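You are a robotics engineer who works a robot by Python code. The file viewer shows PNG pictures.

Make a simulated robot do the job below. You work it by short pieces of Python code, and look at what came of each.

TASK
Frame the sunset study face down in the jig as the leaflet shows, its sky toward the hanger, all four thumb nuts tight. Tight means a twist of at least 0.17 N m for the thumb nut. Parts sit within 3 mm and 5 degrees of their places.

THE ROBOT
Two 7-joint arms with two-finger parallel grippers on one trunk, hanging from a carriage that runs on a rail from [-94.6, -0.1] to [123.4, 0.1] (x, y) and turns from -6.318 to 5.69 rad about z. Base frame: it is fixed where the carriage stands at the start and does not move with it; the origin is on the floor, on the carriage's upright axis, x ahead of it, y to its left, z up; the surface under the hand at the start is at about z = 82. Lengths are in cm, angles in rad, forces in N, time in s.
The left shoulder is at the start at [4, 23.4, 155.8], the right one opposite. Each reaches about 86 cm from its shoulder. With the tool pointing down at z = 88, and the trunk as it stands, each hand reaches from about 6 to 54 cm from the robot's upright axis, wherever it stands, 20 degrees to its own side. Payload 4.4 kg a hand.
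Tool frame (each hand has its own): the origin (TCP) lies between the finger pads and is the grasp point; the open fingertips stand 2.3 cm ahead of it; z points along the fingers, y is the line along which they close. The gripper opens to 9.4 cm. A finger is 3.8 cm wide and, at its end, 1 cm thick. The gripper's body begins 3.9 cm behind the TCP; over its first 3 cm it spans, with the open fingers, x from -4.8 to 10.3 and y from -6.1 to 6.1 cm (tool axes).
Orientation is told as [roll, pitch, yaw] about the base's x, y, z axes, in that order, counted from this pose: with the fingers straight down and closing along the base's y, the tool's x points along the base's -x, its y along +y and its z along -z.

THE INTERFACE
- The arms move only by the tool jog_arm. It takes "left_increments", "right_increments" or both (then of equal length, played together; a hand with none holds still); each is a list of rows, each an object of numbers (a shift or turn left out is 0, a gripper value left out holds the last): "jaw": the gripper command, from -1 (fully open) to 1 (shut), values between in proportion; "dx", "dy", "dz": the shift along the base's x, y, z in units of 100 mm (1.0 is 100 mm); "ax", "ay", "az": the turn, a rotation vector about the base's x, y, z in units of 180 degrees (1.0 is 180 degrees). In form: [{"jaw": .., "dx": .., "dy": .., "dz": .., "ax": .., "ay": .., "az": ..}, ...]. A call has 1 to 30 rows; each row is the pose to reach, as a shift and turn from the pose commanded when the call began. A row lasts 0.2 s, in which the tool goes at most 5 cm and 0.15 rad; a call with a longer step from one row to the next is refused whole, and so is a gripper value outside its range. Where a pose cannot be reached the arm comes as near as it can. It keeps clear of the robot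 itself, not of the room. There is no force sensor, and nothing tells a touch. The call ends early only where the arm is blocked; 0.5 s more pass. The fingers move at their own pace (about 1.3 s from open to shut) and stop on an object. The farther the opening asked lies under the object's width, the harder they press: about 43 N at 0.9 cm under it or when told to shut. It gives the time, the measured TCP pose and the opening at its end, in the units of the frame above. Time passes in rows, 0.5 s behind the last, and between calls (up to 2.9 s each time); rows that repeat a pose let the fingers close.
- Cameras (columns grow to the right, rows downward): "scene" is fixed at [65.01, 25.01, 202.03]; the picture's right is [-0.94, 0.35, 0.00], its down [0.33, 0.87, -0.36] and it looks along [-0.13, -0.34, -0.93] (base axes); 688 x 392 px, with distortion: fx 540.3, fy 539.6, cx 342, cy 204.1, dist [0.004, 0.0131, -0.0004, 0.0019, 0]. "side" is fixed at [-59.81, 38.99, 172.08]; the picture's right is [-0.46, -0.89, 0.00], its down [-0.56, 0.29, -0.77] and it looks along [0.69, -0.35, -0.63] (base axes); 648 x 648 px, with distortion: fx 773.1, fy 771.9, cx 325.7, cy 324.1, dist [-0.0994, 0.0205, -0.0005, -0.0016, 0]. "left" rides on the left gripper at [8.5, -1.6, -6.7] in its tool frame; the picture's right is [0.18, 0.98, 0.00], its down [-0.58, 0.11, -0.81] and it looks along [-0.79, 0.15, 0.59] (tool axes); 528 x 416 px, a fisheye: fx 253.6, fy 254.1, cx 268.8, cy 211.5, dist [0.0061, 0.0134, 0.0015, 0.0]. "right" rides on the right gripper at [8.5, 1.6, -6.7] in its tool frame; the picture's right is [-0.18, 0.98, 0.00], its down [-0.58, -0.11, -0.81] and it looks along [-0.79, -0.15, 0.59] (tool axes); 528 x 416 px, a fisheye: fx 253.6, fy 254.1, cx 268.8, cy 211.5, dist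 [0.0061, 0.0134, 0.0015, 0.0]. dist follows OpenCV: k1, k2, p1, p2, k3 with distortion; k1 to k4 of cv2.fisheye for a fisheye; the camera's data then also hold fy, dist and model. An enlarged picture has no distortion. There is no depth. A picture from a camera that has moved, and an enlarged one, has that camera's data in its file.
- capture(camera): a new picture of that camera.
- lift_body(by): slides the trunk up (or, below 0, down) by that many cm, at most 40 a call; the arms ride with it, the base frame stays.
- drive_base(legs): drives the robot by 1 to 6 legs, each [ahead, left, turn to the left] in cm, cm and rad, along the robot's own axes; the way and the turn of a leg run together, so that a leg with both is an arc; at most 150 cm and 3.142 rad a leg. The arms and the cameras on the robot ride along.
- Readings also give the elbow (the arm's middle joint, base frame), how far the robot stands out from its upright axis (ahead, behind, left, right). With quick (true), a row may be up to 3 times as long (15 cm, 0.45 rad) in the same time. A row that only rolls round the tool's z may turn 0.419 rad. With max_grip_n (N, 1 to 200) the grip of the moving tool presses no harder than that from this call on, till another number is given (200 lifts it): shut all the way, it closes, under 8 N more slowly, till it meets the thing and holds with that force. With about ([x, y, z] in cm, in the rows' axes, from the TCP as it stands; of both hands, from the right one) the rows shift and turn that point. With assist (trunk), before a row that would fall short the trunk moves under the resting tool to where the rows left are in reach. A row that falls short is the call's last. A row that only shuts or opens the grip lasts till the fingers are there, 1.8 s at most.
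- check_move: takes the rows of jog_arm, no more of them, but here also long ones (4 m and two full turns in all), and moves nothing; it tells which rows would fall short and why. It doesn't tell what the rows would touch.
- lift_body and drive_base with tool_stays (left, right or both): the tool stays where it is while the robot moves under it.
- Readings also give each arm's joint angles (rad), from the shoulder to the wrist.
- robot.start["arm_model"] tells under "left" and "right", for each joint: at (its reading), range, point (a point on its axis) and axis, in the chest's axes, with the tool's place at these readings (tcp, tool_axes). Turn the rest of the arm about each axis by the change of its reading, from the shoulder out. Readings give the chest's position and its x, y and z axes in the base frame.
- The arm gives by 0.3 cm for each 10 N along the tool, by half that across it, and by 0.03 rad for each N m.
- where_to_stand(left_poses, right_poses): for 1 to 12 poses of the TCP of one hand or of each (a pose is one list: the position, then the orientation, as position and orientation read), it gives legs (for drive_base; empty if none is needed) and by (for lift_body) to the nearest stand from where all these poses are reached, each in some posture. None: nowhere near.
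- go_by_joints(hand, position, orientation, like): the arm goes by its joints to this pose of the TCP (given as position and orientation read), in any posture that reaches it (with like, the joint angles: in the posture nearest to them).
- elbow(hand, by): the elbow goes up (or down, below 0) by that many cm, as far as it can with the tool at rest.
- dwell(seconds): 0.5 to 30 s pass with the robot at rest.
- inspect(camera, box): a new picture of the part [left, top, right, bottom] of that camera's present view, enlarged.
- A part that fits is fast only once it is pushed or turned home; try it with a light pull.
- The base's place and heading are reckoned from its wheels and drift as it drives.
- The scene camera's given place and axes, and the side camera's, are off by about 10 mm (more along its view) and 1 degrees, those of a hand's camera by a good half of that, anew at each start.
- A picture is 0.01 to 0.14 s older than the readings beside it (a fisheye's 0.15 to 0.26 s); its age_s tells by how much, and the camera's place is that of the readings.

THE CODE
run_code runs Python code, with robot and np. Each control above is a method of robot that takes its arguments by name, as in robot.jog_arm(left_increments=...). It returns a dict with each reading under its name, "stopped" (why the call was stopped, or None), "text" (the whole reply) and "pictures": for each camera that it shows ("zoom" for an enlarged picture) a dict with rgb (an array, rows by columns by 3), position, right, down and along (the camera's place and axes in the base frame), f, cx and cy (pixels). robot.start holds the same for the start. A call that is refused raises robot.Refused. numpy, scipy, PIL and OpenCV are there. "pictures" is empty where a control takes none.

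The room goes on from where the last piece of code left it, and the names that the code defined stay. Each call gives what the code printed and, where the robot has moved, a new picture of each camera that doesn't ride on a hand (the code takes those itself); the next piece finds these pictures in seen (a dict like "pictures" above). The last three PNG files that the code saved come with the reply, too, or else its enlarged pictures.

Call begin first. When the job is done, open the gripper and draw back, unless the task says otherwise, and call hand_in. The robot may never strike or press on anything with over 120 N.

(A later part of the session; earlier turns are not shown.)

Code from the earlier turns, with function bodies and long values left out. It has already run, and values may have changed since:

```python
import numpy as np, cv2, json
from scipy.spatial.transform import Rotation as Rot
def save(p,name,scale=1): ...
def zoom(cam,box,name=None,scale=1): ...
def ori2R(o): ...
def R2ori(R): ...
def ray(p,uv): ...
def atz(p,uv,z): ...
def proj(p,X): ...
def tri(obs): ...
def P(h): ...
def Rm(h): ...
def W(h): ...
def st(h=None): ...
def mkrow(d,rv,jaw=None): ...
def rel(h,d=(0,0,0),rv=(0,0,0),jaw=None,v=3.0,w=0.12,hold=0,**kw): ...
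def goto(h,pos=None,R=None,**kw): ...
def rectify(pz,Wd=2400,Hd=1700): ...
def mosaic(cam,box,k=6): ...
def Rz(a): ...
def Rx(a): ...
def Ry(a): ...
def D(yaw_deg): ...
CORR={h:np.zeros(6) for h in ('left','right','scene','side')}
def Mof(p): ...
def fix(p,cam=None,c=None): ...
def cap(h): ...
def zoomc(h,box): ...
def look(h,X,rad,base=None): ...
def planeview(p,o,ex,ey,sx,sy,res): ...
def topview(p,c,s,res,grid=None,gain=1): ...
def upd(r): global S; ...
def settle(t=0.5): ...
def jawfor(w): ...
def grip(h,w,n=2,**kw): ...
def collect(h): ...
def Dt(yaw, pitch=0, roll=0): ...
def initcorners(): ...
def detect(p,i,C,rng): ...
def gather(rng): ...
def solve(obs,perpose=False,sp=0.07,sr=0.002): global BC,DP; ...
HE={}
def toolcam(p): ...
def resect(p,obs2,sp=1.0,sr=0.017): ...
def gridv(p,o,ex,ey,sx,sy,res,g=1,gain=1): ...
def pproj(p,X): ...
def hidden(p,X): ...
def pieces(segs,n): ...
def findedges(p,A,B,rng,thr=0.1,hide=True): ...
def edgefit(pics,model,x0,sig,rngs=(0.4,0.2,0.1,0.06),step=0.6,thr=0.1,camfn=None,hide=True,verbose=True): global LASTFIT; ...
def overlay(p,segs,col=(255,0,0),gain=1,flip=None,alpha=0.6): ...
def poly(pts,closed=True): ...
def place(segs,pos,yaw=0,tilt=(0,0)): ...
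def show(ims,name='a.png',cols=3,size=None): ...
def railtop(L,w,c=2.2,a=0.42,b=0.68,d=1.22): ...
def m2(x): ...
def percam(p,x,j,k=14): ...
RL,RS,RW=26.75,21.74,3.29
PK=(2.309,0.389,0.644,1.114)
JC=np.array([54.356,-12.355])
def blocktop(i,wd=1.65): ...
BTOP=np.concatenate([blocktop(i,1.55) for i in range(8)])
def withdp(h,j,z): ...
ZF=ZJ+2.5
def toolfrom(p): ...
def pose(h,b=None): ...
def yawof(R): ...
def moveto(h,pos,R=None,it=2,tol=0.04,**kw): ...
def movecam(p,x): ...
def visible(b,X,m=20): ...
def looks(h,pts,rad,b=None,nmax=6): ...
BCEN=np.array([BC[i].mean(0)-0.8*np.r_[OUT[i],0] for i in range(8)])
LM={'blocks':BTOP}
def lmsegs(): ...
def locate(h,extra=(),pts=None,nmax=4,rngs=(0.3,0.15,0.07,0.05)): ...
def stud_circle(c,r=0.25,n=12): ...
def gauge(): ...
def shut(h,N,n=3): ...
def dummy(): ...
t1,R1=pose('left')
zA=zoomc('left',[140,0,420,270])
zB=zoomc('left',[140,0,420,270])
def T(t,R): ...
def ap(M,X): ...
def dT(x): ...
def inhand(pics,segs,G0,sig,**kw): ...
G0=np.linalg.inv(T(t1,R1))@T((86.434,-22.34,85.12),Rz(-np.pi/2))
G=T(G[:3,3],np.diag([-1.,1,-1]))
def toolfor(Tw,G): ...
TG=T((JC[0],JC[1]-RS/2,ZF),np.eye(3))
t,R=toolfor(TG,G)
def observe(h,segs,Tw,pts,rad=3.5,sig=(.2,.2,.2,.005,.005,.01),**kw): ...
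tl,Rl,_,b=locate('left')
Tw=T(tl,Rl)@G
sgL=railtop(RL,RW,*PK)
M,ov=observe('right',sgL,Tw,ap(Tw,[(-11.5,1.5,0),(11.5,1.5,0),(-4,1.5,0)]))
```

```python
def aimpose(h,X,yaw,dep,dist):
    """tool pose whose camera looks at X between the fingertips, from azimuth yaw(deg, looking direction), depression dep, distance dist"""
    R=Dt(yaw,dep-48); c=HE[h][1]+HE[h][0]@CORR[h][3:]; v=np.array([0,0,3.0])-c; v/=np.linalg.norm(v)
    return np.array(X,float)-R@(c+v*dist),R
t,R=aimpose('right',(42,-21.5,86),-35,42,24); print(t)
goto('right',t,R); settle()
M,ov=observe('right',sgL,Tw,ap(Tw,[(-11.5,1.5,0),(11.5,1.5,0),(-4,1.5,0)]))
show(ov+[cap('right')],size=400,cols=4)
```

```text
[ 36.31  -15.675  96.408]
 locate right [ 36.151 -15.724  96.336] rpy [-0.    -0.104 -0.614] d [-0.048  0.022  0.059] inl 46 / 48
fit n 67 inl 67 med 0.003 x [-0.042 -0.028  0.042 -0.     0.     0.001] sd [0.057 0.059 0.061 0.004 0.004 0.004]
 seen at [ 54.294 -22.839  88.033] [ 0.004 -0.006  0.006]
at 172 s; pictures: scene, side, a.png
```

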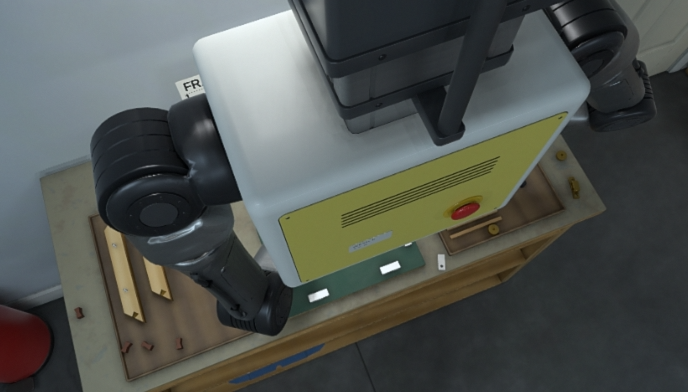

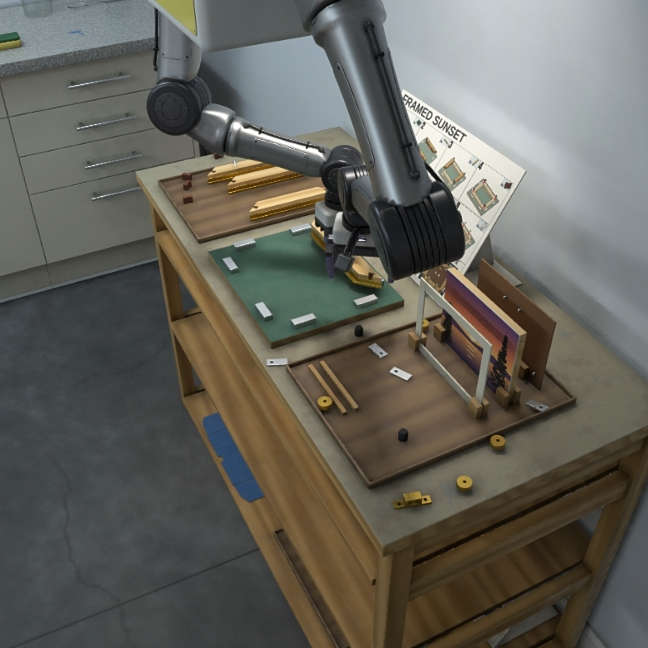

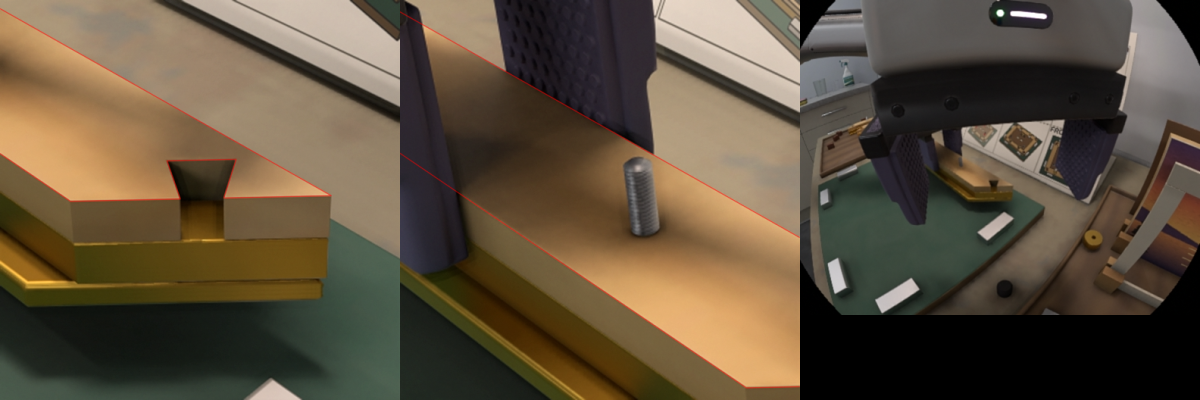

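```python
def shiftpart(h,M,TG,off=(0,0,0),rot=True,v=0.6,**kw):
    """move so that the part, now at M, comes to TG+off"""
    t=P(h); dR=TG[:3,:3]@M[:3,:3].T if rot else np.eye(3)
    tn=TG[:3,3]+np.array(off)+dR@(t-M[:3,3])
    return rel(h,tn-t,Rot.from_matrix(dR).as_rotvec(),v=v,hold=1,**kw)
def partpose(h,G,**kw):
    t,R,_,b=locate(h,**kw); M=T(t,R)@G; print('  part',M[:3,3],Rot.from_matrix(M[:3,:3]).as_rotvec()); return M
shiftpart('left',Tw,TG,(0.02,0.3,0.25))
Tw=partpose('left',G); M,ov=observe('right',sgL,Tw,ap(Tw,[(-11.5,1.5,0),(-4,1.5,0)]),sig=(.1,.1,.05,.003,.003,.003))
shiftpart('left',M,TG,(0,0.0,0.12))
Tw=partpose('left',G); M,ov=observe('right',sgL,Tw,ap(Tw,[(-11.5,1.5,0),(-4,1.5,0)]),sig=(.1,.1,.05,.003,.003,.003))
show(ov,size=400)
```

```text
locate left [ 54.187 -21.239  87.498] rpy [-0.003  0.006 -0.003] d [ 0.017 -0.001 -0.004] inl 13 / 13
  part [ 54.35  -22.914  86.626] [-0.003  0.006 -0.003]
 locate right [ 36.179 -15.693  96.329] rpy [ 0.    -0.104 -0.614] d [-0.023  0.067  0.055] inl 55 / 57
fit n 68 inl 67 med 0.003 x [-0.061  0.043 -0.033  0.001 -0.001 -0.   ] sd [0.034 0.029 0.033 0.003 0.002 0.002]
 seen at [ 54.289 -22.871  86.593] [-0.002  0.005 -0.004]
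 locate left [ 54.118 -21.487  87.241] rpy [ 0.001 -0.     0.003] d [ 0.025 -0.053 -0.102] inl 7 / 10
  part [ 54.298 -23.157  86.363] [ 0.001 -0.     0.003]
 locate right [ 36.165 -15.696  96.332] rpy [ 0.    -0.104 -0.614] d [-0.026  0.046  0.057] inl 55 / 57
fit n 67 inl 67 med 0.003 x [ 0.063  0.127  0.046 -0.002 -0.001 -0.004] sd [0.034 0.03  0.034 0.003 0.002 0.002]
 seen at [ 54.36  -23.03   86.409] [-0.001 -0.001 -0.   ]
at 173 s; pictures: scene, side, a.png
```

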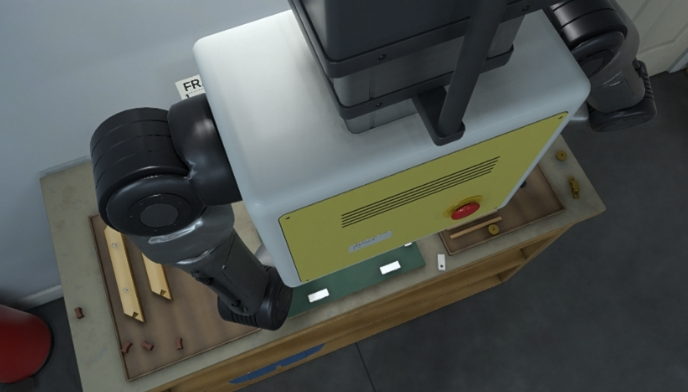

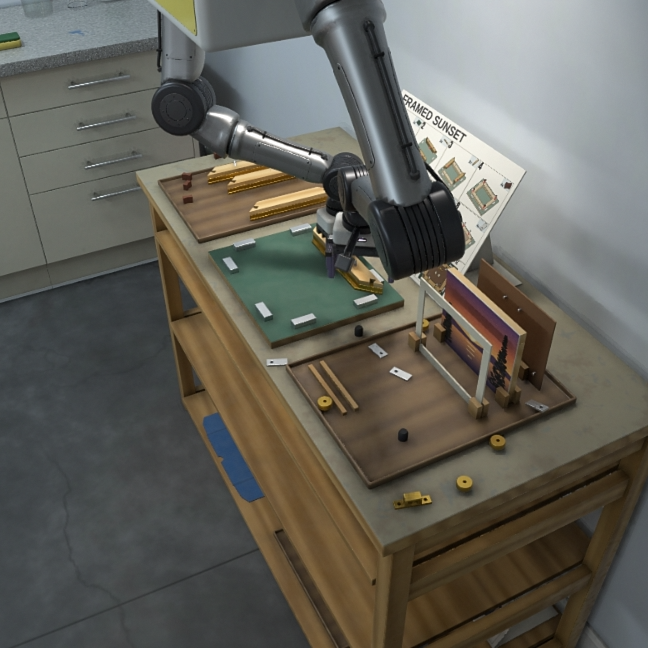

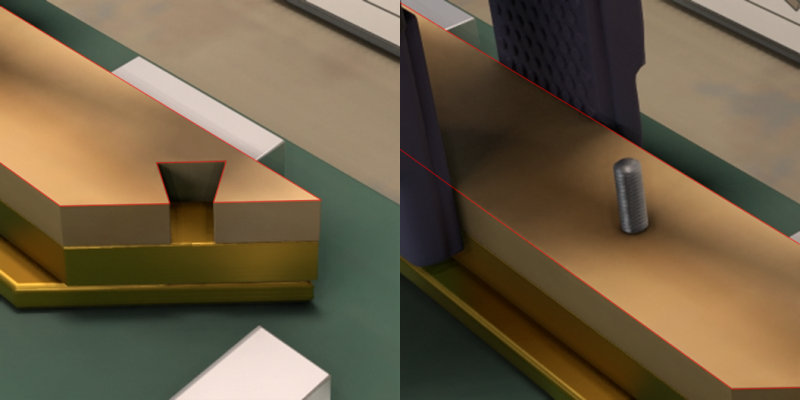

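```python
rel('left',(0,-0.3,0),hold=1); rel('left',(0,0,-0.17),hold=1)
kw=dict(sig=(.2,.2,.03,.003,.003,.003))
M,ov=observe('right',sgL,TG,ap(TG,[(-11.5,1.5,0),(-4,1.5,0)]),**kw)
if abs(M[1,3]+23.27)<0.09 and abs(M[2,3]-ZF)<0.06:
    grip('left',5.0,n=3); rel('left',(0,0,5),v=1.5,hold=1)
    M,ov=observe('right',sgL,TG,ap(TG,[(-11.5,1.5,0),(-4,1.5,0),(11.5,1.5,0)]),**kw)
show(ov,size=400)
```

```text
locate right [ 36.156 -15.638  96.333] rpy [-0.    -0.103 -0.614] d [-0.048  0.024 -0.012] inl 52 / 55
fit n 65 inl 65 med 0.004 x [ 0.049 -0.199  0.02  -0.001  0.001 -0.   ] sd [0.032 0.024 0.026 0.002 0.002 0.002]
 seen at [ 54.405 -23.424  86.31 ] [-0.001  0.001 -0.   ]
at 174 s; pictures: scene, side, a.png
```

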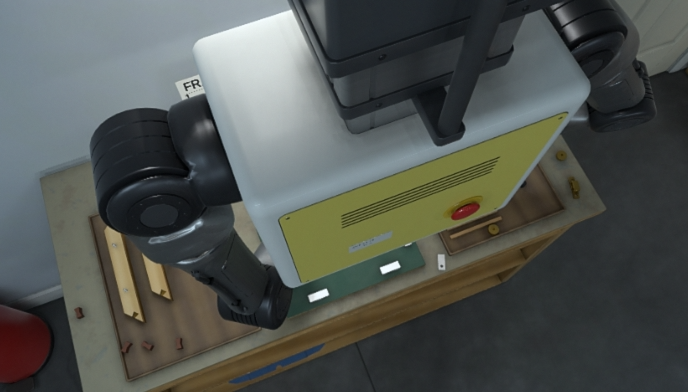

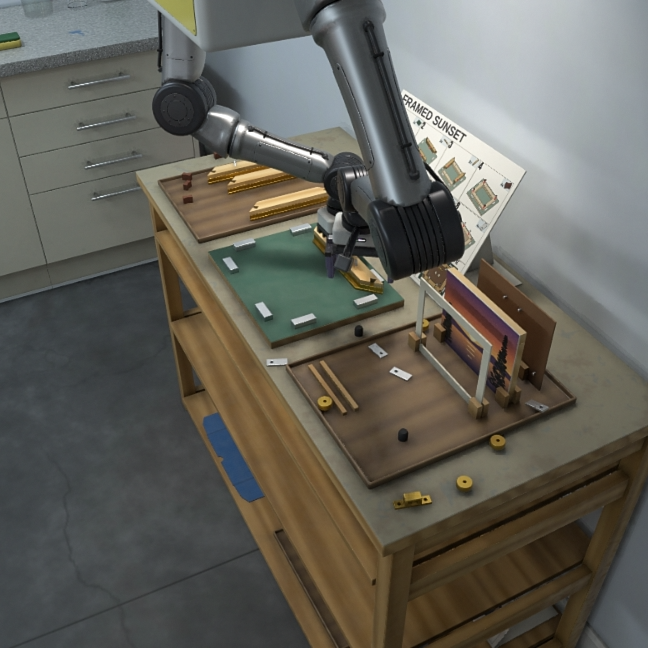

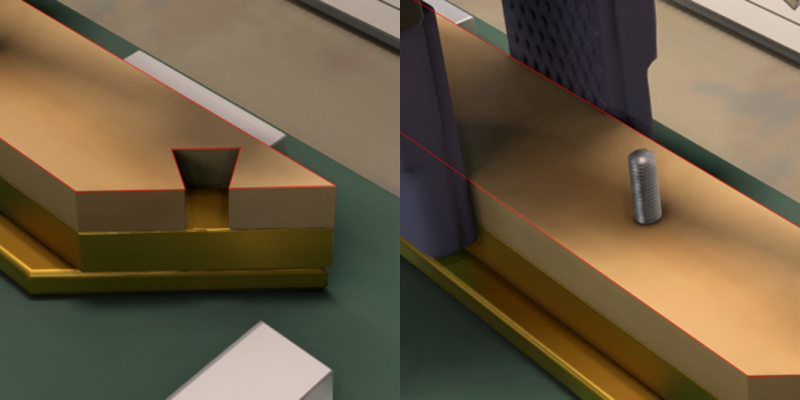

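```python
rel('left',(0,0.08,0),hold=1)
grip('left',5.0,n=3); rel('left',(0,0,5),v=1.5,hold=1)
M,ov=observe('right',sgL,TG,ap(TG,[(-11.5,1.5,0),(-4,1.5,0),(11.5,1.5,0)]),**kw)
grip('left',9.42); goto('left',(52,-21,95),Dt(0,15)); settle()
M,ov2=observe('left',sgL,TG,ap(TG,[(-11.5,1.5,0),(-7,0,0),(7,0,0),(11.5,1.5,0)]),**kw)
show(ov+ov2,size=380,cols=4)
```

```text
locate right [ 36.181 -15.717  96.358] rpy [-0.001 -0.103 -0.614] d [-0.017 -0.041 -0.017] inl 52 / 55
fit n 70 inl 70 med 0.004 x [ 0.019 -0.158  0.041 -0.004  0.002 -0.   ] sd [0.032 0.024 0.026 0.002 0.002 0.002]
 seen at [ 54.375 -23.383  86.331] [-0.004  0.002 -0.   ]
 locate left [ 51.85  -21.047  95.081] rpy [-0.002  0.262  0.   ] d [0.065 0.016 0.055] inl 52 / 52
fit n 75 inl 72 med 0.005 x [ 0.039 -0.082  0.069  0.002 -0.002  0.001] sd [0.039 0.004 0.024 0.003 0.003 0.   ]
 seen at [ 54.395 -23.307  86.359] [ 0.002 -0.002  0.001]
at 180 s; pictures: scene, side, a.png
```

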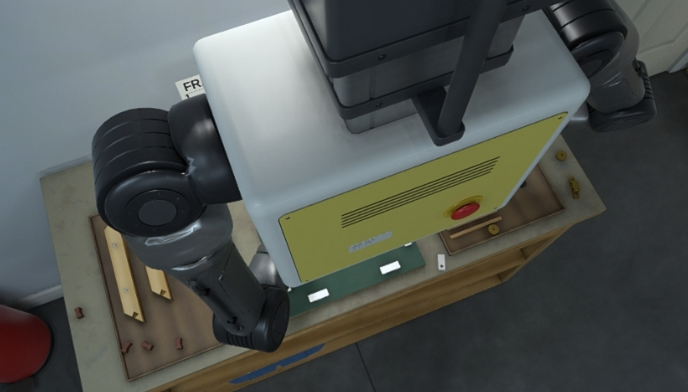

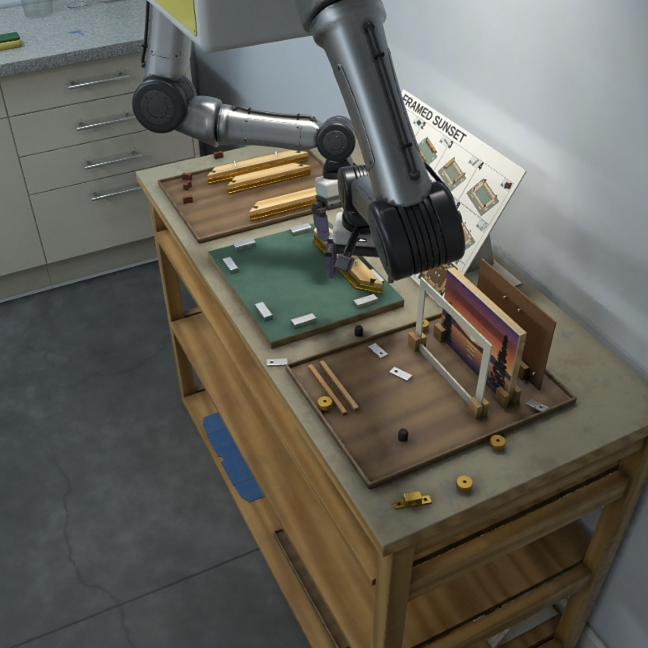

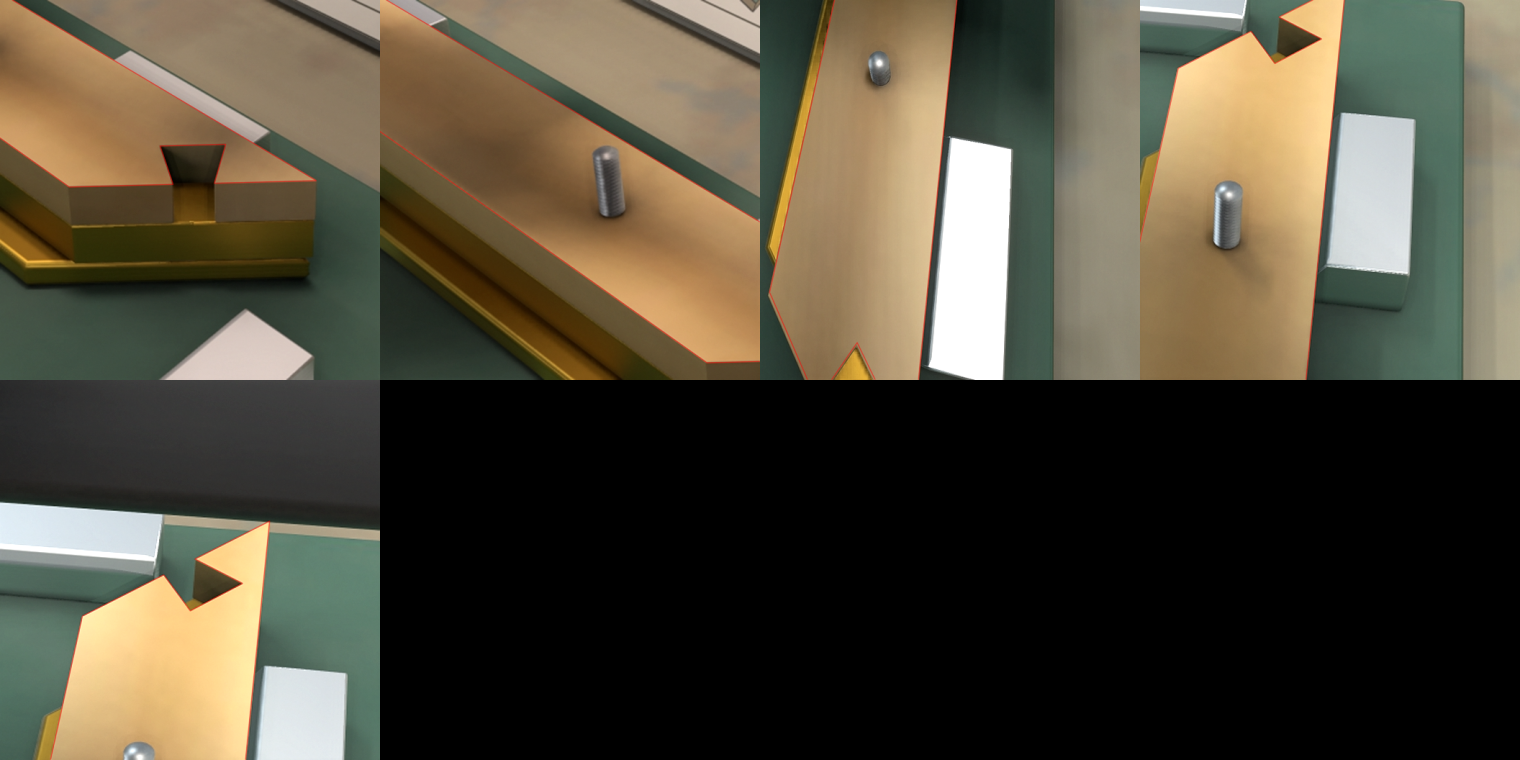

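```python
ZF=86.35
sgS=railtop(RS,RW,*PK)
def pickrail(xo,sg,yaw=-90):
    Tr=T((xo,-22.34,85.12),Rz(-np.pi/2))
    grip('left',5.6,max_grip_n=30)
    moveto('left',(xo+RW/2,-22.34,90.5),D(yaw)); settle()
    z=zoomc('left',[140,10,420,270])
    x=edgefit([z],lambda x:place(sg,(x[0],x[1],x[3]),x[2]),[xo,-22.34,-np.pi/2,85.12],[.3,.3,.02,.05],rngs=(0.5,0.25,0.1,0.06))
    assert LASTFIT['inl']>40
    t,R=toolfrom(z)
    rel('left',np.array([x[0]+RW/2,x[1],x[3]+0.88])-t,Rot.from_matrix(Rz(x[2]+np.pi/2)@D(yaw)@R.T).as_rotvec(),v=1.2,hold=1)
    print('w',shut('left',30)); t1,R1=pose('left'); print(t1,R2ori(R1))
    rel('left',(0,0,6.5),v=1.0,hold=1); print(W('left'))
    G0=np.linalg.inv(T(t1,R1))@Tr
    Rg=np.round(G0[:3,:3]); G0=T((G0[0,3],-np.sign(Rg[1,1])*RW/2,G0[2,3]),Rg)
    zB=zoomc('left',[140,0,420,270])
    G,ov=inhand([zB],sg,G0,[0.05,.03,.05,.001,.003,.003]); print(G)
    return G,ov
goto('left',(66,-14,96),D(-60)); goto('left',(101.6,-20,94),D(-90)); st('left')
G,ov=pickrail(99.95,sgL)
goto('left',(92,-10,93)); goto('left',(70,-4,93),D(-140)); goto('left',(56,-4,92),D(-180)); st('left')
TG=T((JC[0],JC[1]+10.93,ZF),Rz(np.pi))
t,R=toolfor(TG,G); moveto('left',t+[0,-0.35,1.7],R)
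t,R=aimpose('right',(43,-3.5,86),0,52,21); print(t); goto('right',t,R); settle(); st()
Tw=partpose('left',G)
M,ov2=observe('right',sgL,Tw,ap(Tw,[(11.5,1.5,0),(4,1.5,0)]),sig=(.1,.1,.05,.003,.003,.003))
show(ov+ov2,size=380)
```

```text
left [101.55 -20.23  94.14] [-0.006 -0.003 -1.564] w 9.39 elb [109.86, -2.92, 137.15] q [-0.183, 1.204, -0.846, 1.651, 0.853, -0.674, 0.578]
 base [52.09, 0.19, -1.569] out [27.1, 9.4, 64.9, 54.4] chest [52.39, 0.06, 152.73] t 185.6
fit n 78 inl 78 med 0.003 x [100.013 -22.181  -1.574  85.182] sd [0.004 0.036 0.    0.019]
w 3.24
[101.719 -22.192  85.982] [ 0.001  0.002 -1.566]
3.24
fit n 28 inl 28 med 0.003 x [-0.    -0.021  0.023  0.     0.002 -0.002] sd [0.05  0.01  0.022 0.001 0.003 0.001]
[[-1.    -0.002 -0.002 -0.14 ]
 [-0.002  1.    -0.    -1.666]
 [ 0.002 -0.    -1.     0.836]
 [ 0.     0.     0.     1.   ]]
left [56.14 -3.88 91.87] [0.002 0.001 3.14 ] w 3.24 elb [87.76, -1.58, 116.89] q [-0.07, 0.396, -1.485, 1.792, -0.042, -1.393, -0.075]
 base [52.09, 0.19, -1.569] out [27.1, 9.4, 41.2, 54.3] chest [52.34, 0.01, 152.61] t 201.2
[38.672 -2.411 95.236]
left [54.68 -3.25 88.83] [-0.004  0.006 -3.143] w 3.24 elb [85.05, -1.69, 116.02] q [-0.077, 0.333, -1.485, 1.653, -0.045, -1.319, -0.07]
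right [38.46 -2.56 95.05] [0.005 0.066 0.005] w 9.39 elb [8.29, -2.95, 121.26] q [-0.04, 0.663, -1.564, 2.021, -0.033, -1.424, -0.002]
 base [52.09, 0.19, -1.569] out [27.1, 9.4, 39.2, 50.5] chest [52.33, 0.0, 152.61] t 204.9
 locate left [54.543 -3.47  88.969] rpy [-0.003  0.004 -3.141] d [ 0.    -0.026  0.059] inl 1 / 2
  part [54.405 -1.801 88.136] [-0.009 -0.004  3.14 ]
 locate right [38.411 -2.55  95.043] rpy [0.004 0.066 0.004] d [ 0.059 -0.06  -0.067] inl 42 / 47
fit n 53 inl 49 med 0.005 x [ 0.106 -0.234  0.047  0.001 -0.001  0.   ] sd [0.029 0.011 0.031 0.003 0.003 0.001]
 seen at [54.299 -1.568 88.184] [-0.007 -0.003  3.14 ]
at 205 s; pictures: scene, side, a.png
```

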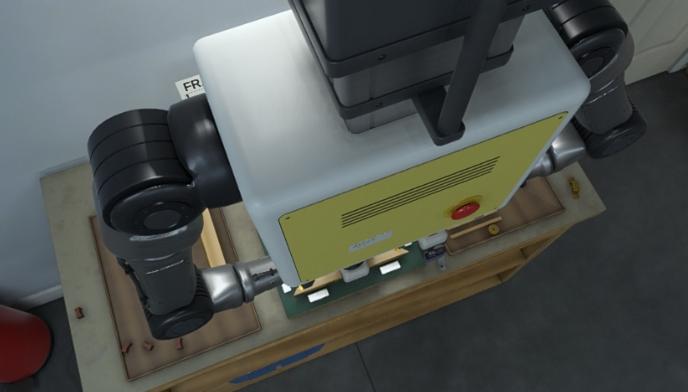

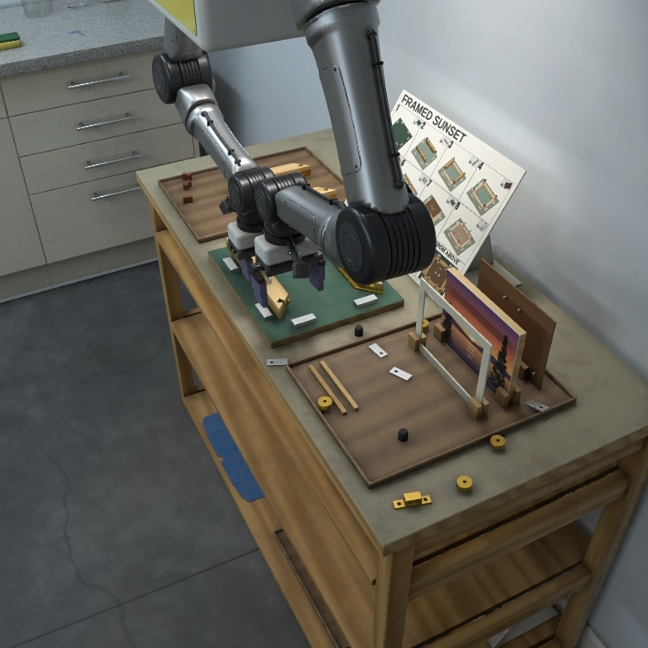

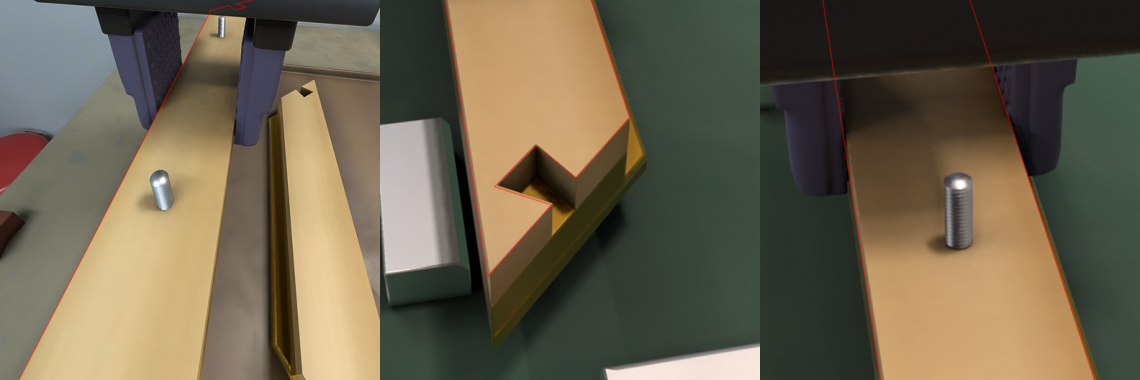

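```python
kw=dict(sig=(.15,.15,.06,.003,.003,.004))
def obsrail(sg,Tg,pts,**k): return observe('right',sg,Tg,ap(Tg,pts),**{**kw,**k})
def offT(Tg,off): M=Tg.copy(); M[:3,3]+=off; return M
shiftpart('left',M,TG,(0,-0.25,0.25)); M,ov=obsrail(sgL,offT(TG,(0,-0.25,0.25)),[(11.5,1.5,0),(4,1.5,0)])
shiftpart('left',M,TG,(0,0.06,0.1),rot=False); M,ov=obsrail(sgL,offT(TG,(0,0,0.1)),[(11.5,1.5,0),(4,1.5,0)])
shiftpart('left',M,TG,(0,0.03,-0.08),rot=False); M,ov=obsrail(sgL,TG,[(11.5,1.5,0),(4,1.5,0)])
show(ov,size=300)
```

```text
locate right [38.404 -2.575 95.047] rpy [0.004 0.066 0.003] d [ 0.041 -0.072 -0.063] inl 44 / 48
fit n 59 inl 53 med 0.002 x [-0.177  0.053  0.047  0.    -0.    -0.001] sd [0.028 0.011 0.034 0.003 0.003 0.001]
 seen at [54.533 -1.728 86.647] [0.001 0.    3.141]
 locate right [38.441 -2.603 95.048] rpy [0.004 0.065 0.003] d [ 0.086 -0.097 -0.056] inl 42 / 46
fit n 61 inl 56 med 0.004 x [-0.102  0.335 -0.036 -0.001  0.001 -0.001] sd [0.029 0.01  0.035 0.003 0.003 0.001]
 seen at [54.458 -1.76  86.414] [-0.002 -0.001  3.14 ]
 locate right [38.424 -2.631 95.081] rpy [0.006 0.066 0.003] d [ 0.009  0.02  -0.129] inl 41 / 48
fit n 60 inl 59 med 0.003 x [ 0.024  0.026  0.066  0.    -0.    -0.002] sd [0.028 0.009 0.034 0.003 0.003 0.001]
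 seen at [54.332 -1.451 86.416] [0.001 0.001 3.14 ]
at 207 s; pictures: scene, side, a.png
```

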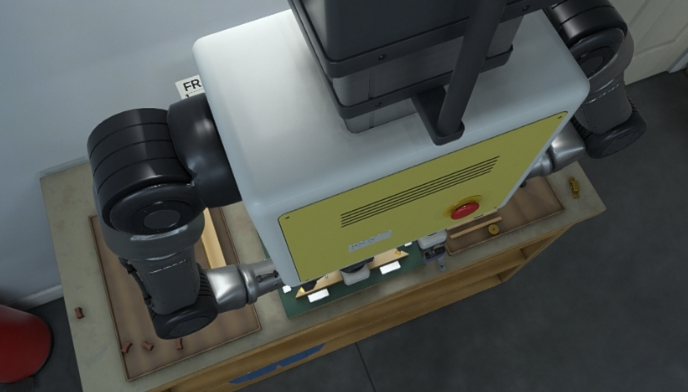

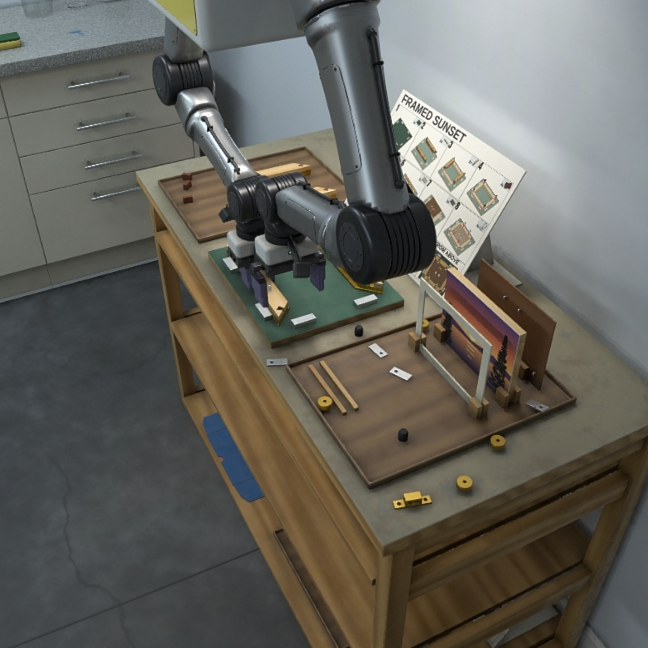

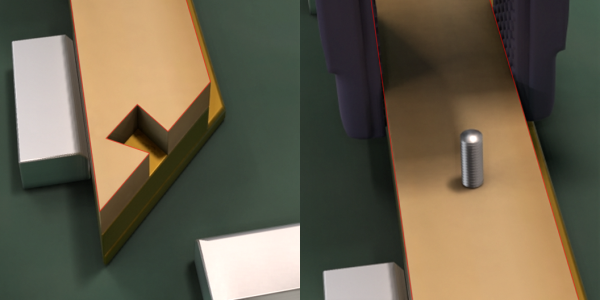

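```python
rel('left',(0,0.04,-0.1),hold=2)
grip('left',5.0,n=3); rel('left',(0,0,6),v=1.5,hold=1)
M,ov=obsrail(sgL,TG,[(11.5,1.5,0),(4,1.5,0)])
goto('right',(26,-2,102),D(-30))
grip('left',9.42)
FR={'far':T((54.39,-23.307,ZF),np.eye(3)),'near':M}
SG={'far':sgL,'near':sgL,'px':sgS,'mx':sgS}
def survey(h,pts,rad=3.4):
    settle(); b=cap(h); return looks(h,BCEN,3.0,b,5)+looks(h,pts,rad,b,8)
def fitframe(views,names,zsig=0.05):
    pics=[p for v in views for p in v]; vi=[k for k,v in enumerate(views) for p in v]; n=len(names)
    def Ms(x): return [T(FR[k][:3,3]*[1,1,0]+[x[3*i],x[3*i+1],ZF+x[3*n]],Rz(np.arctan2(FR[k][1,0],FR[k][0,0])+x[3*i+2])) for i,k in enumerate(names)]
    def model(x): return np.concatenate([BTOP]+[ap(M,SG[k]) for M,k in zip(Ms(x),names)])
    cf=lambda p,x,j:movecam(p,x[3*n+1+6*vi[j]:3*n+7+6*vi[j]])
    x=edgefit(pics,model,np.zeros(3*n+1+6*len(views)),[.15,.15,.006]*n+[zsig]+([0.0015]*3+[0.07]*3)*len(views),camfn=cf,rngs=(0.25,0.12,0.06,0.04),verbose=False,step=0.8)
    print('inl',LASTFIT['inl'],'/',LASTFIT['n'])
    for M,k in zip(Ms(x),names): FR[k]=M; print(k,M[:3,3]-np.r_[JC,0],'yaw %.4f'%np.arctan2(M[1,0],M[0,0]))
    return [overlay(cf(p,x,j),model(x),gain=1.2) for j,p in enumerate(pics)]
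COR=np.array([[JC[0]+sx*11.7,JC[1]+sy*9.2,ZF] for sx in (-1,1) for sy in (-1,1)])
vs=[]
goto('left',(60,-12,98),Dt(-180,10)); vs.append(survey('left',COR))
goto('left',(54,-8,98),Dt(-90,10)); vs.append(survey('left',COR))
ov=fitframe(vs,['far','near']); print(len(ov))
show(ov[5:9],size=330,cols=4)
```

```text
locate right [38.415 -2.559 95.072] rpy [0.005 0.067 0.003] d [-0.019 -0.061 -0.058] inl 37 / 48
fit n 60 inl 60 med 0.004 x [ 0.06  -0.042  0.052  0.     0.     0.002] sd [0.028 0.01  0.034 0.003 0.003 0.001]
 seen at [54.296 -1.383 86.402] [ 0.    -0.001 -3.14 ]
inl 367 / 369
far [  0.002 -10.948  86.431] yaw 0.0005
near [-0.02  10.934 86.431] yaw 3.1409
17
at 218 s; pictures: scene, side, a.png
```

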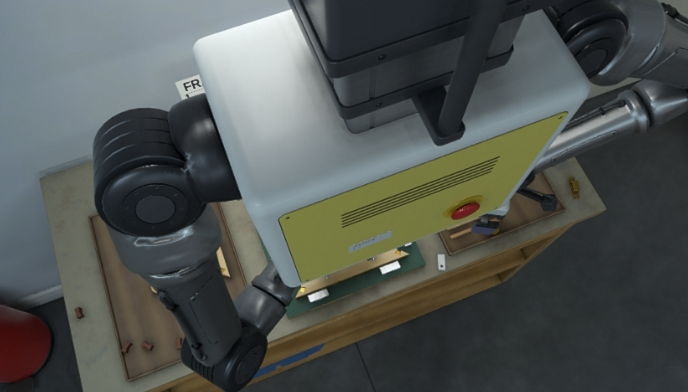

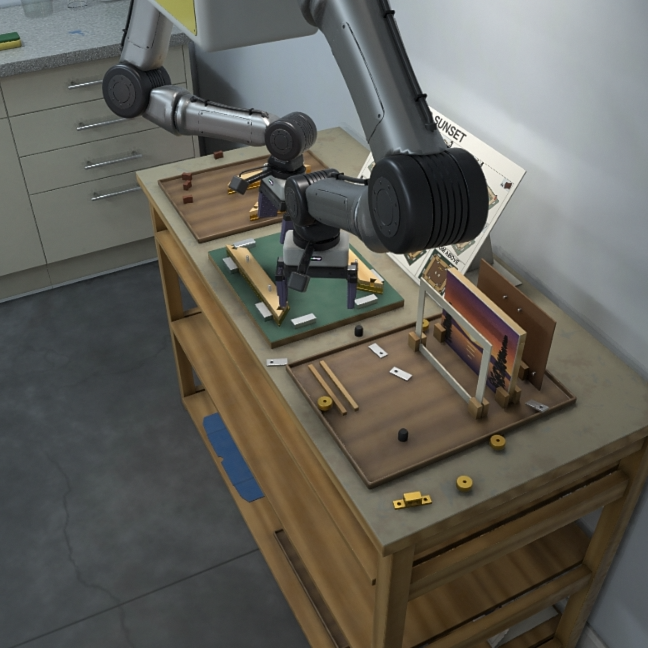

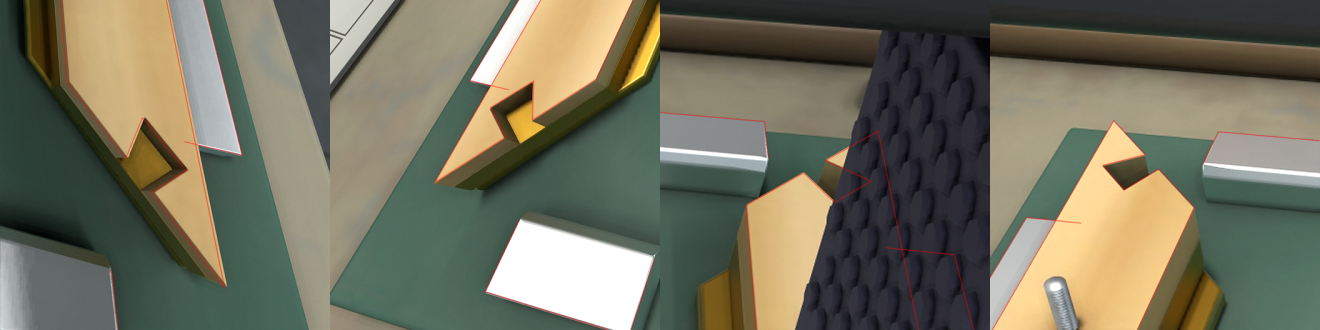

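```python
ZF=86.41
def setLM():
    for k in FR: LM[k]=ap(FR[k],SG[k])
setLM()
goto('left',(81.3,-18,95),D(-90))
G,ov=pickrail(79.63,sgS)
goto('left',(76,-12.4,93)); goto('left',(42.6,-12.4,93),D(-90))
TG=T((JC[0]-13.41,JC[1],ZF),Rz(-np.pi/2))
t,R=toolfor(TG,G); moveto('left',t+[-0.5,0,3.2],R); 
t,R=aimpose('right',(41.5,-4,87),-15,36,25); print(t); goto('right',t,R); settle(); st()
LP=np.r_[BCEN,COR]
Tw=partpose('left',G,pts=LP)
M,ov2=observe('right',sgS,Tw,ap(Tw,[(-9,1.5,0),(-3,1.5,0)]),sig=(.15,.15,.08,.003,.003,.004))
show(ov+ov2+[cap('right')],size=330,cols=4)
```

```text
fit n 67 inl 67 med 0.005 x [ 79.652 -22.167  -1.57   85.107] sd [0.005 0.036 0.001 0.023]
w 3.27
[ 81.412 -22.134  86.134] [-0.005  0.003 -1.571]
3.27
fit n 32 inl 31 med 0.004 x [-0.045 -0.016  0.067  0.     0.001  0.001] sd [0.017 0.01  0.023 0.001 0.003 0.001]
[[-1.     0.001 -0.001 -0.165]
 [ 0.001  1.    -0.    -1.661]
 [ 0.001 -0.    -1.     0.955]
 [ 0.     0.     0.     1.   ]]
[32.434  0.135 97.124]
left [ 42.16 -12.07  90.55] [-0.004 -0.007 -1.571] w 3.27 elb [68.64, 4.5, 116.63] q [-0.284, -0.129, -0.935, 1.407, -0.314, -1.344, 0.976]
right [32.44  0.25 96.92] [-0.003 -0.215 -0.261] w 9.39 elb [0.25, 0.69, 128.66] q [-0.197, 0.948, -1.489, 2.112, -0.215, -0.955, 0.307]
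 base [52.09, 0.19, -1.569] out [27.1, 12.6, 29.9, 58.9] chest [52.33, -0.08, 152.58] t 237.6
 locate left [ 42.128 -12.138  90.577] rpy [-0.002 -0.003 -1.571] d [-0.073 -0.058  0.021] inl 43 / 44
  part [ 40.465 -12.306  89.626] [-0.004 -0.    -1.57 ]
 locate right [32.221  0.253 97.034] rpy [-0.002 -0.213 -0.262] d [ 0.107  0.002 -0.004] inl 206 / 208
fit n 48 inl 47 med 0.002 x [-0.012 -0.058  0.018  0.001 -0.002  0.003] sd [0.031 0.07  0.048 0.002 0.002 0.003]
 seen at [ 40.406 -12.294  89.644] [-0.005 -0.003 -1.568]
at 238 s; pictures: scene, side, a.png
```

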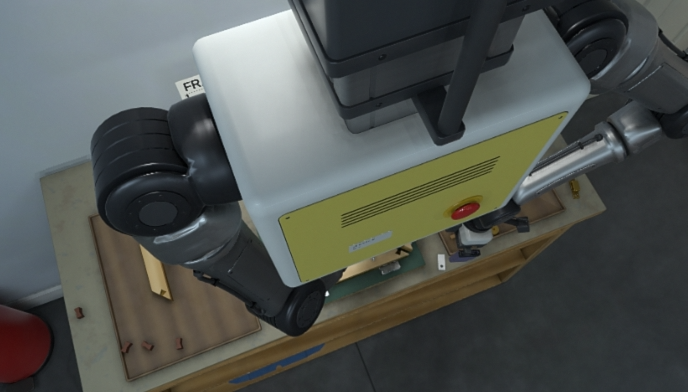

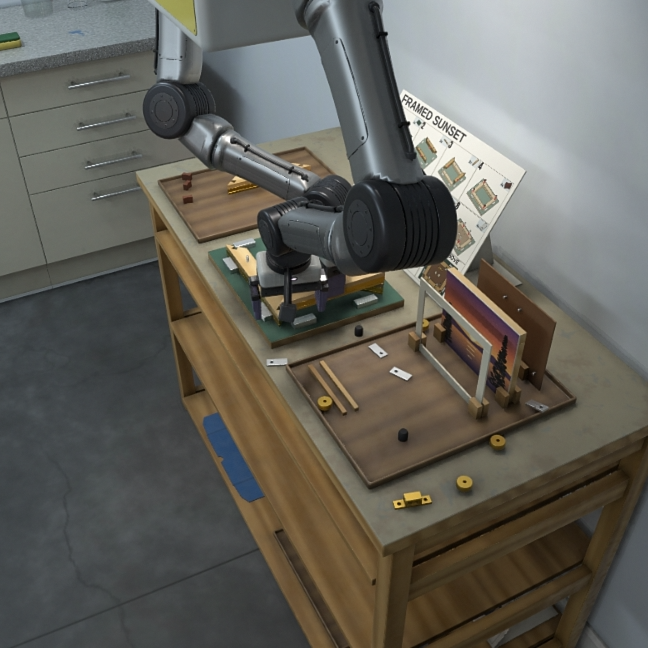

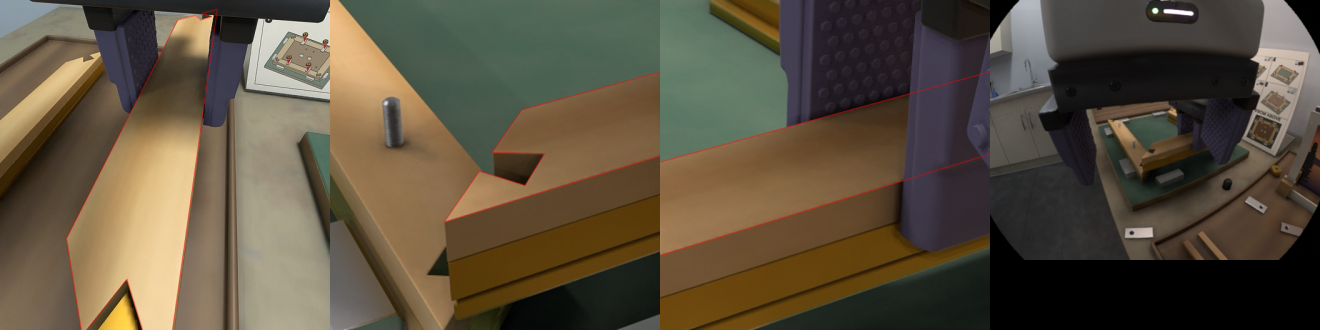

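```python
def both(G,sg,pts):
    Tw=partpose('left',G,pts=LP)
    M,ov=observe('right',sg,Tw,ap(Tw,pts),sig=(.08,.08,.04,.002,.002,.003),verbose=False)
    print('   off',M[:3,3]-TG[:3,3],Rot.from_matrix(M[:3,:3]@TG[:3,:3].T).as_rotvec()); return M,ov
pts=[(-9,1.5,0),(-3,1.5,0)]
shiftpart('left',M,TG,(-0.45,0,1.45)); M,ov=both(G,sgS,pts)
shiftpart('left',M,TG,(-0.05,0,1.3),rot=False); M,ov=both(G,sgS,pts)
show(ov,size=330)
```

```text
locate left [ 42.182 -12.171  88.917] rpy [-0.003  0.001 -1.571] d [-0.003  0.072  0.117] inl 51 / 51
  part [ 40.519 -12.334  87.966] [-0.     0.003 -1.571]
 locate right [32.196  0.243 97.047] rpy [-0.001 -0.213 -0.262] d [ 0.097 -0.014  0.003] inl 207 / 212
 seen at [ 40.437 -12.308  87.955] [-0.002  0.001 -1.567]
   off [-0.509  0.047  1.545] [-0.001  0.002  0.004]
 locate left [ 42.644 -12.215  88.545] rpy [ 0.001  0.004 -1.571] d [ 0.104  0.046 -0.072] inl 28 / 28
  part [ 40.984 -12.376  87.588] [ 0.005  0.003 -1.571]
 locate right [32.227  0.241 97.045] rpy [-0.001 -0.213 -0.262] d [ 0.137 -0.006 -0.   ] inl 208 / 211
 seen at [ 40.97  -12.379  87.609] [ 0.005  0.001 -1.568]
   off [ 0.024 -0.024  1.199] [ 0.004 -0.002  0.002]
at 239 s; pictures: scene, side, a.png
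```

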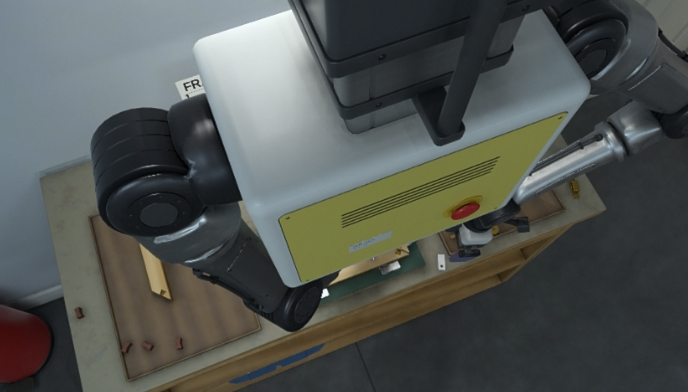

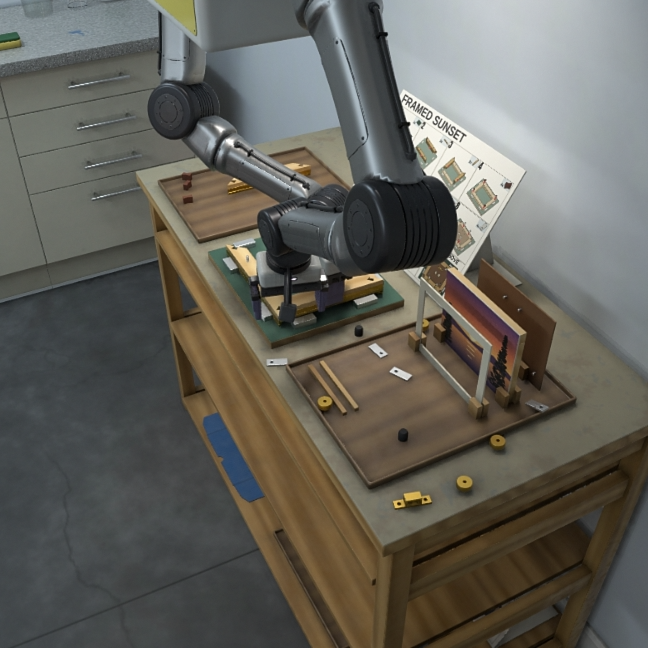

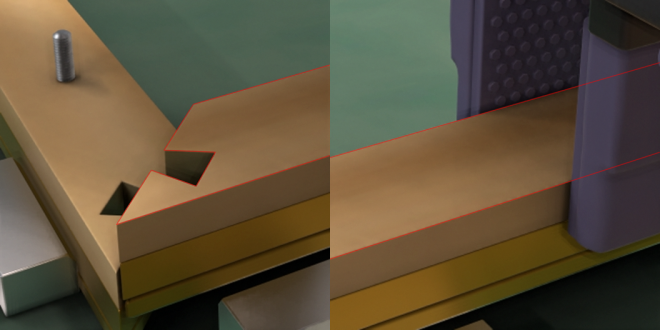

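```python
shiftpart('left',M,TG,(0,0,0.5),rot=False,v=0.4); M,ov=both(G,sgS,pts)
assert M[2,3]-ZF<0.7
shiftpart('left',M,TG,(-0.01,0,-0.06),rot=False,v=0.4); M,ov=both(G,sgS,pts)
assert M[2,3]-ZF<0.1
grip('left',5.0,n=3); rel('left',(0,0,6),v=1.5,hold=1)
FR['mx']=M; goto('right',(26,-2,102),D(-30)); grip('left',9.42)
vs=[]
goto('left',(52,-12,97),Dt(-180,10)); vs.append(survey('left',COR))
goto('left',(54,-8,98),Dt(-90,10)); vs.append(survey('left',COR))
ov=fitframe(vs,['far','near','mx']); setLM()
show(ov[len(vs[0])-4:len(vs[0])],size=300,cols=4)
```

```text
locate left [ 42.657 -12.207  87.9  ] rpy [-0.001  0.003 -1.571] d [ 0.018  0.003 -0.045] inl 41 / 41
  part [ 40.995 -12.368  86.946] [ 0.003  0.003 -1.571]
 locate right [32.2    0.236 97.044] rpy [-0.001 -0.213 -0.262] d [ 0.101 -0.01   0.001] inl 208 / 212
 seen at [ 40.962 -12.351  86.964] [ 0.004  0.002 -1.57 ]
   off [0.016 0.004 0.554] [ 0.004 -0.001  0.001]
 locate left [ 42.56  -12.165  87.412] rpy [ 0.001  0.001 -1.571] d [ 0.066 -0.034  0.049] inl 24 / 24
  part [ 40.9   -12.328  86.455] [ 0.002  0.001 -1.57 ]
 locate right [32.208  0.239 97.036] rpy [-0.002 -0.213 -0.262] d [ 0.069 -0.017  0.001] inl 214 / 214
 seen at [ 40.893 -12.32   86.481] [ 0.004 -0.    -1.57 ]
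   off [-0.053  0.035  0.071] [ 0.002 -0.003  0.001]
inl 308 / 309
far [ -0.011 -10.939  86.435] yaw 0.0006
near [-0.025 10.936 86.435] yaw 3.1406
mx [-13.446   0.016  86.435] yaw -1.5702
at 253 s; pictures: scene, side, a.png
```

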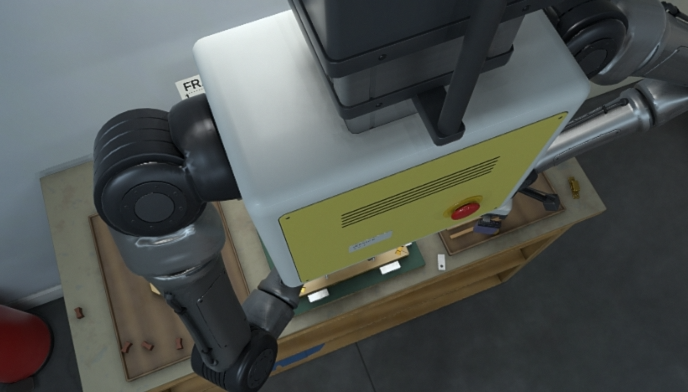

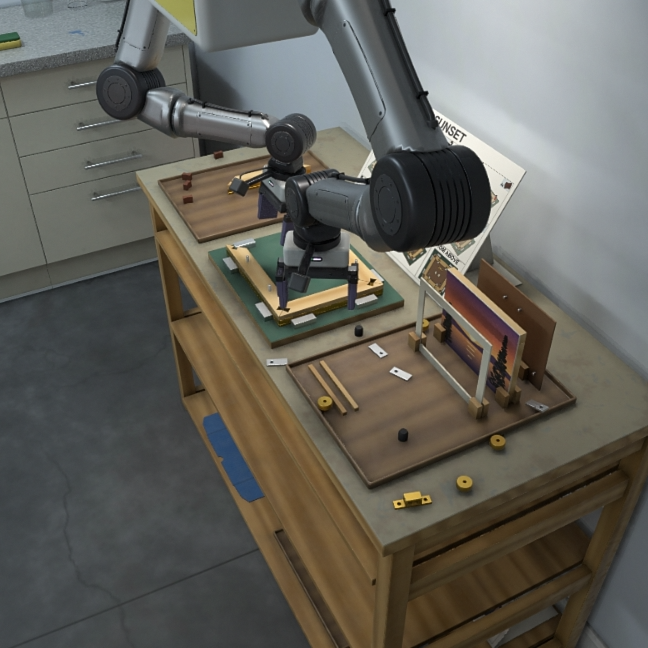

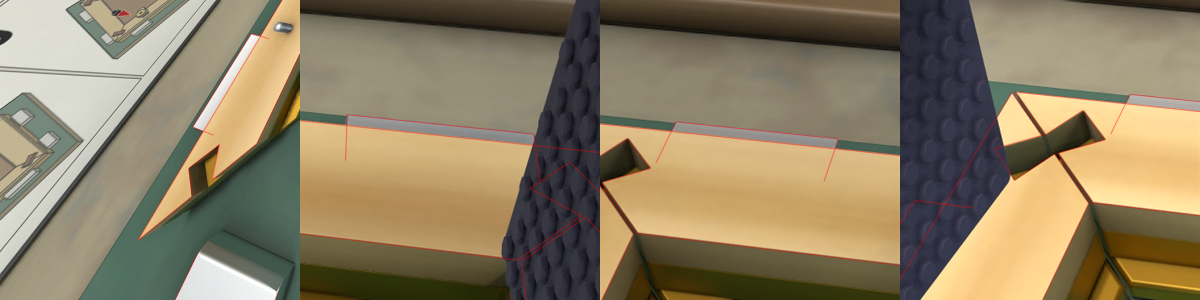

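```python
ZF=86.43
goto('left',(80,-15,96),D(-90));goto('left',(94.9,-20,94),D(-90))
G,ov=pickrail(93.2,sgS)
goto('left',(88,-12.4,93)); goto('left',(78,-12.4,93),D(-180)); goto('left',(68,-12.4,93),D(-270))
TG=T((JC[0]+13.39,JC[1],ZF),Rz(np.pi/2))
t,R=toolfor(TG,G); moveto('left',t+[0.5,0,3.2],R); 
t,R=aimpose('right',(66,-4,87),-10,38,25); print(t); goto('right',(45,0,100),R); goto('right',t+[-2,0,0],R); settle(); st()
pts=[(9,1.5,0),(3,1.5,0)]
M,ov2=both(G,sgS,pts)
show(ov+ov2+[cap('right')],size=330,cols=4)
```

```text
fit n 68 inl 64 med 0.003 x [ 93.196 -22.231  -1.572  85.182] sd [0.004 0.033 0.001 0.021]
w 3.28
[ 94.828 -22.363  86.084] [ 0.001 -0.002 -1.575]
3.28
fit n 31 inl 31 med 0.003 x [-0.011 -0.026  0.031  0.     0.002 -0.001] sd [0.015 0.01  0.022 0.001 0.003 0.001]
[[-1.    -0.001 -0.002  0.029]
 [-0.001  1.    -0.    -1.671]
 [ 0.002 -0.    -1.     0.931]
 [ 0.     0.     0.     1.   ]]
[56.962 -0.733 97.461]
left [ 66.71 -12.28  90.65] [-0.002 -0.004  1.569] w 3.28 elb [95.97, -8.84, 120.99] q [0.155, 0.646, -1.536, 1.843, 0.192, -1.21, -1.67]
right [54.87 -0.88 97.62] [-0.003 -0.176 -0.173] w 9.39 elb [19.5, 0.35, 116.44] q [-0.117, 0.335, -1.543, 1.915, -0.136, -1.405, 0.148]
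 base [52.33, 0.01, -1.572] out [27.1, 9.4, 50.1, 38.5] chest [52.34, 0.03, 152.53] t 278.4
 locate left [ 66.633 -12.177  90.514] rpy [-0.001 -0.006  1.569] d [ 0.08   0.07  -0.028] inl 85 / 87
  part [ 68.306 -12.204  89.585] [ 0.003 -0.004  1.568]
 locate right [54.953 -0.919 97.54 ] rpy [-0.003 -0.175 -0.173] d [-0.024 -0.02  -0.077] inl 67 / 68
 seen at [ 68.375 -12.211  89.627] [ 0.002 -0.004  1.57 ]
   off [0.629 0.144 3.197] [ 0.004 -0.001 -0.001]
at 278 s; pictures: scene, side, a.png
```

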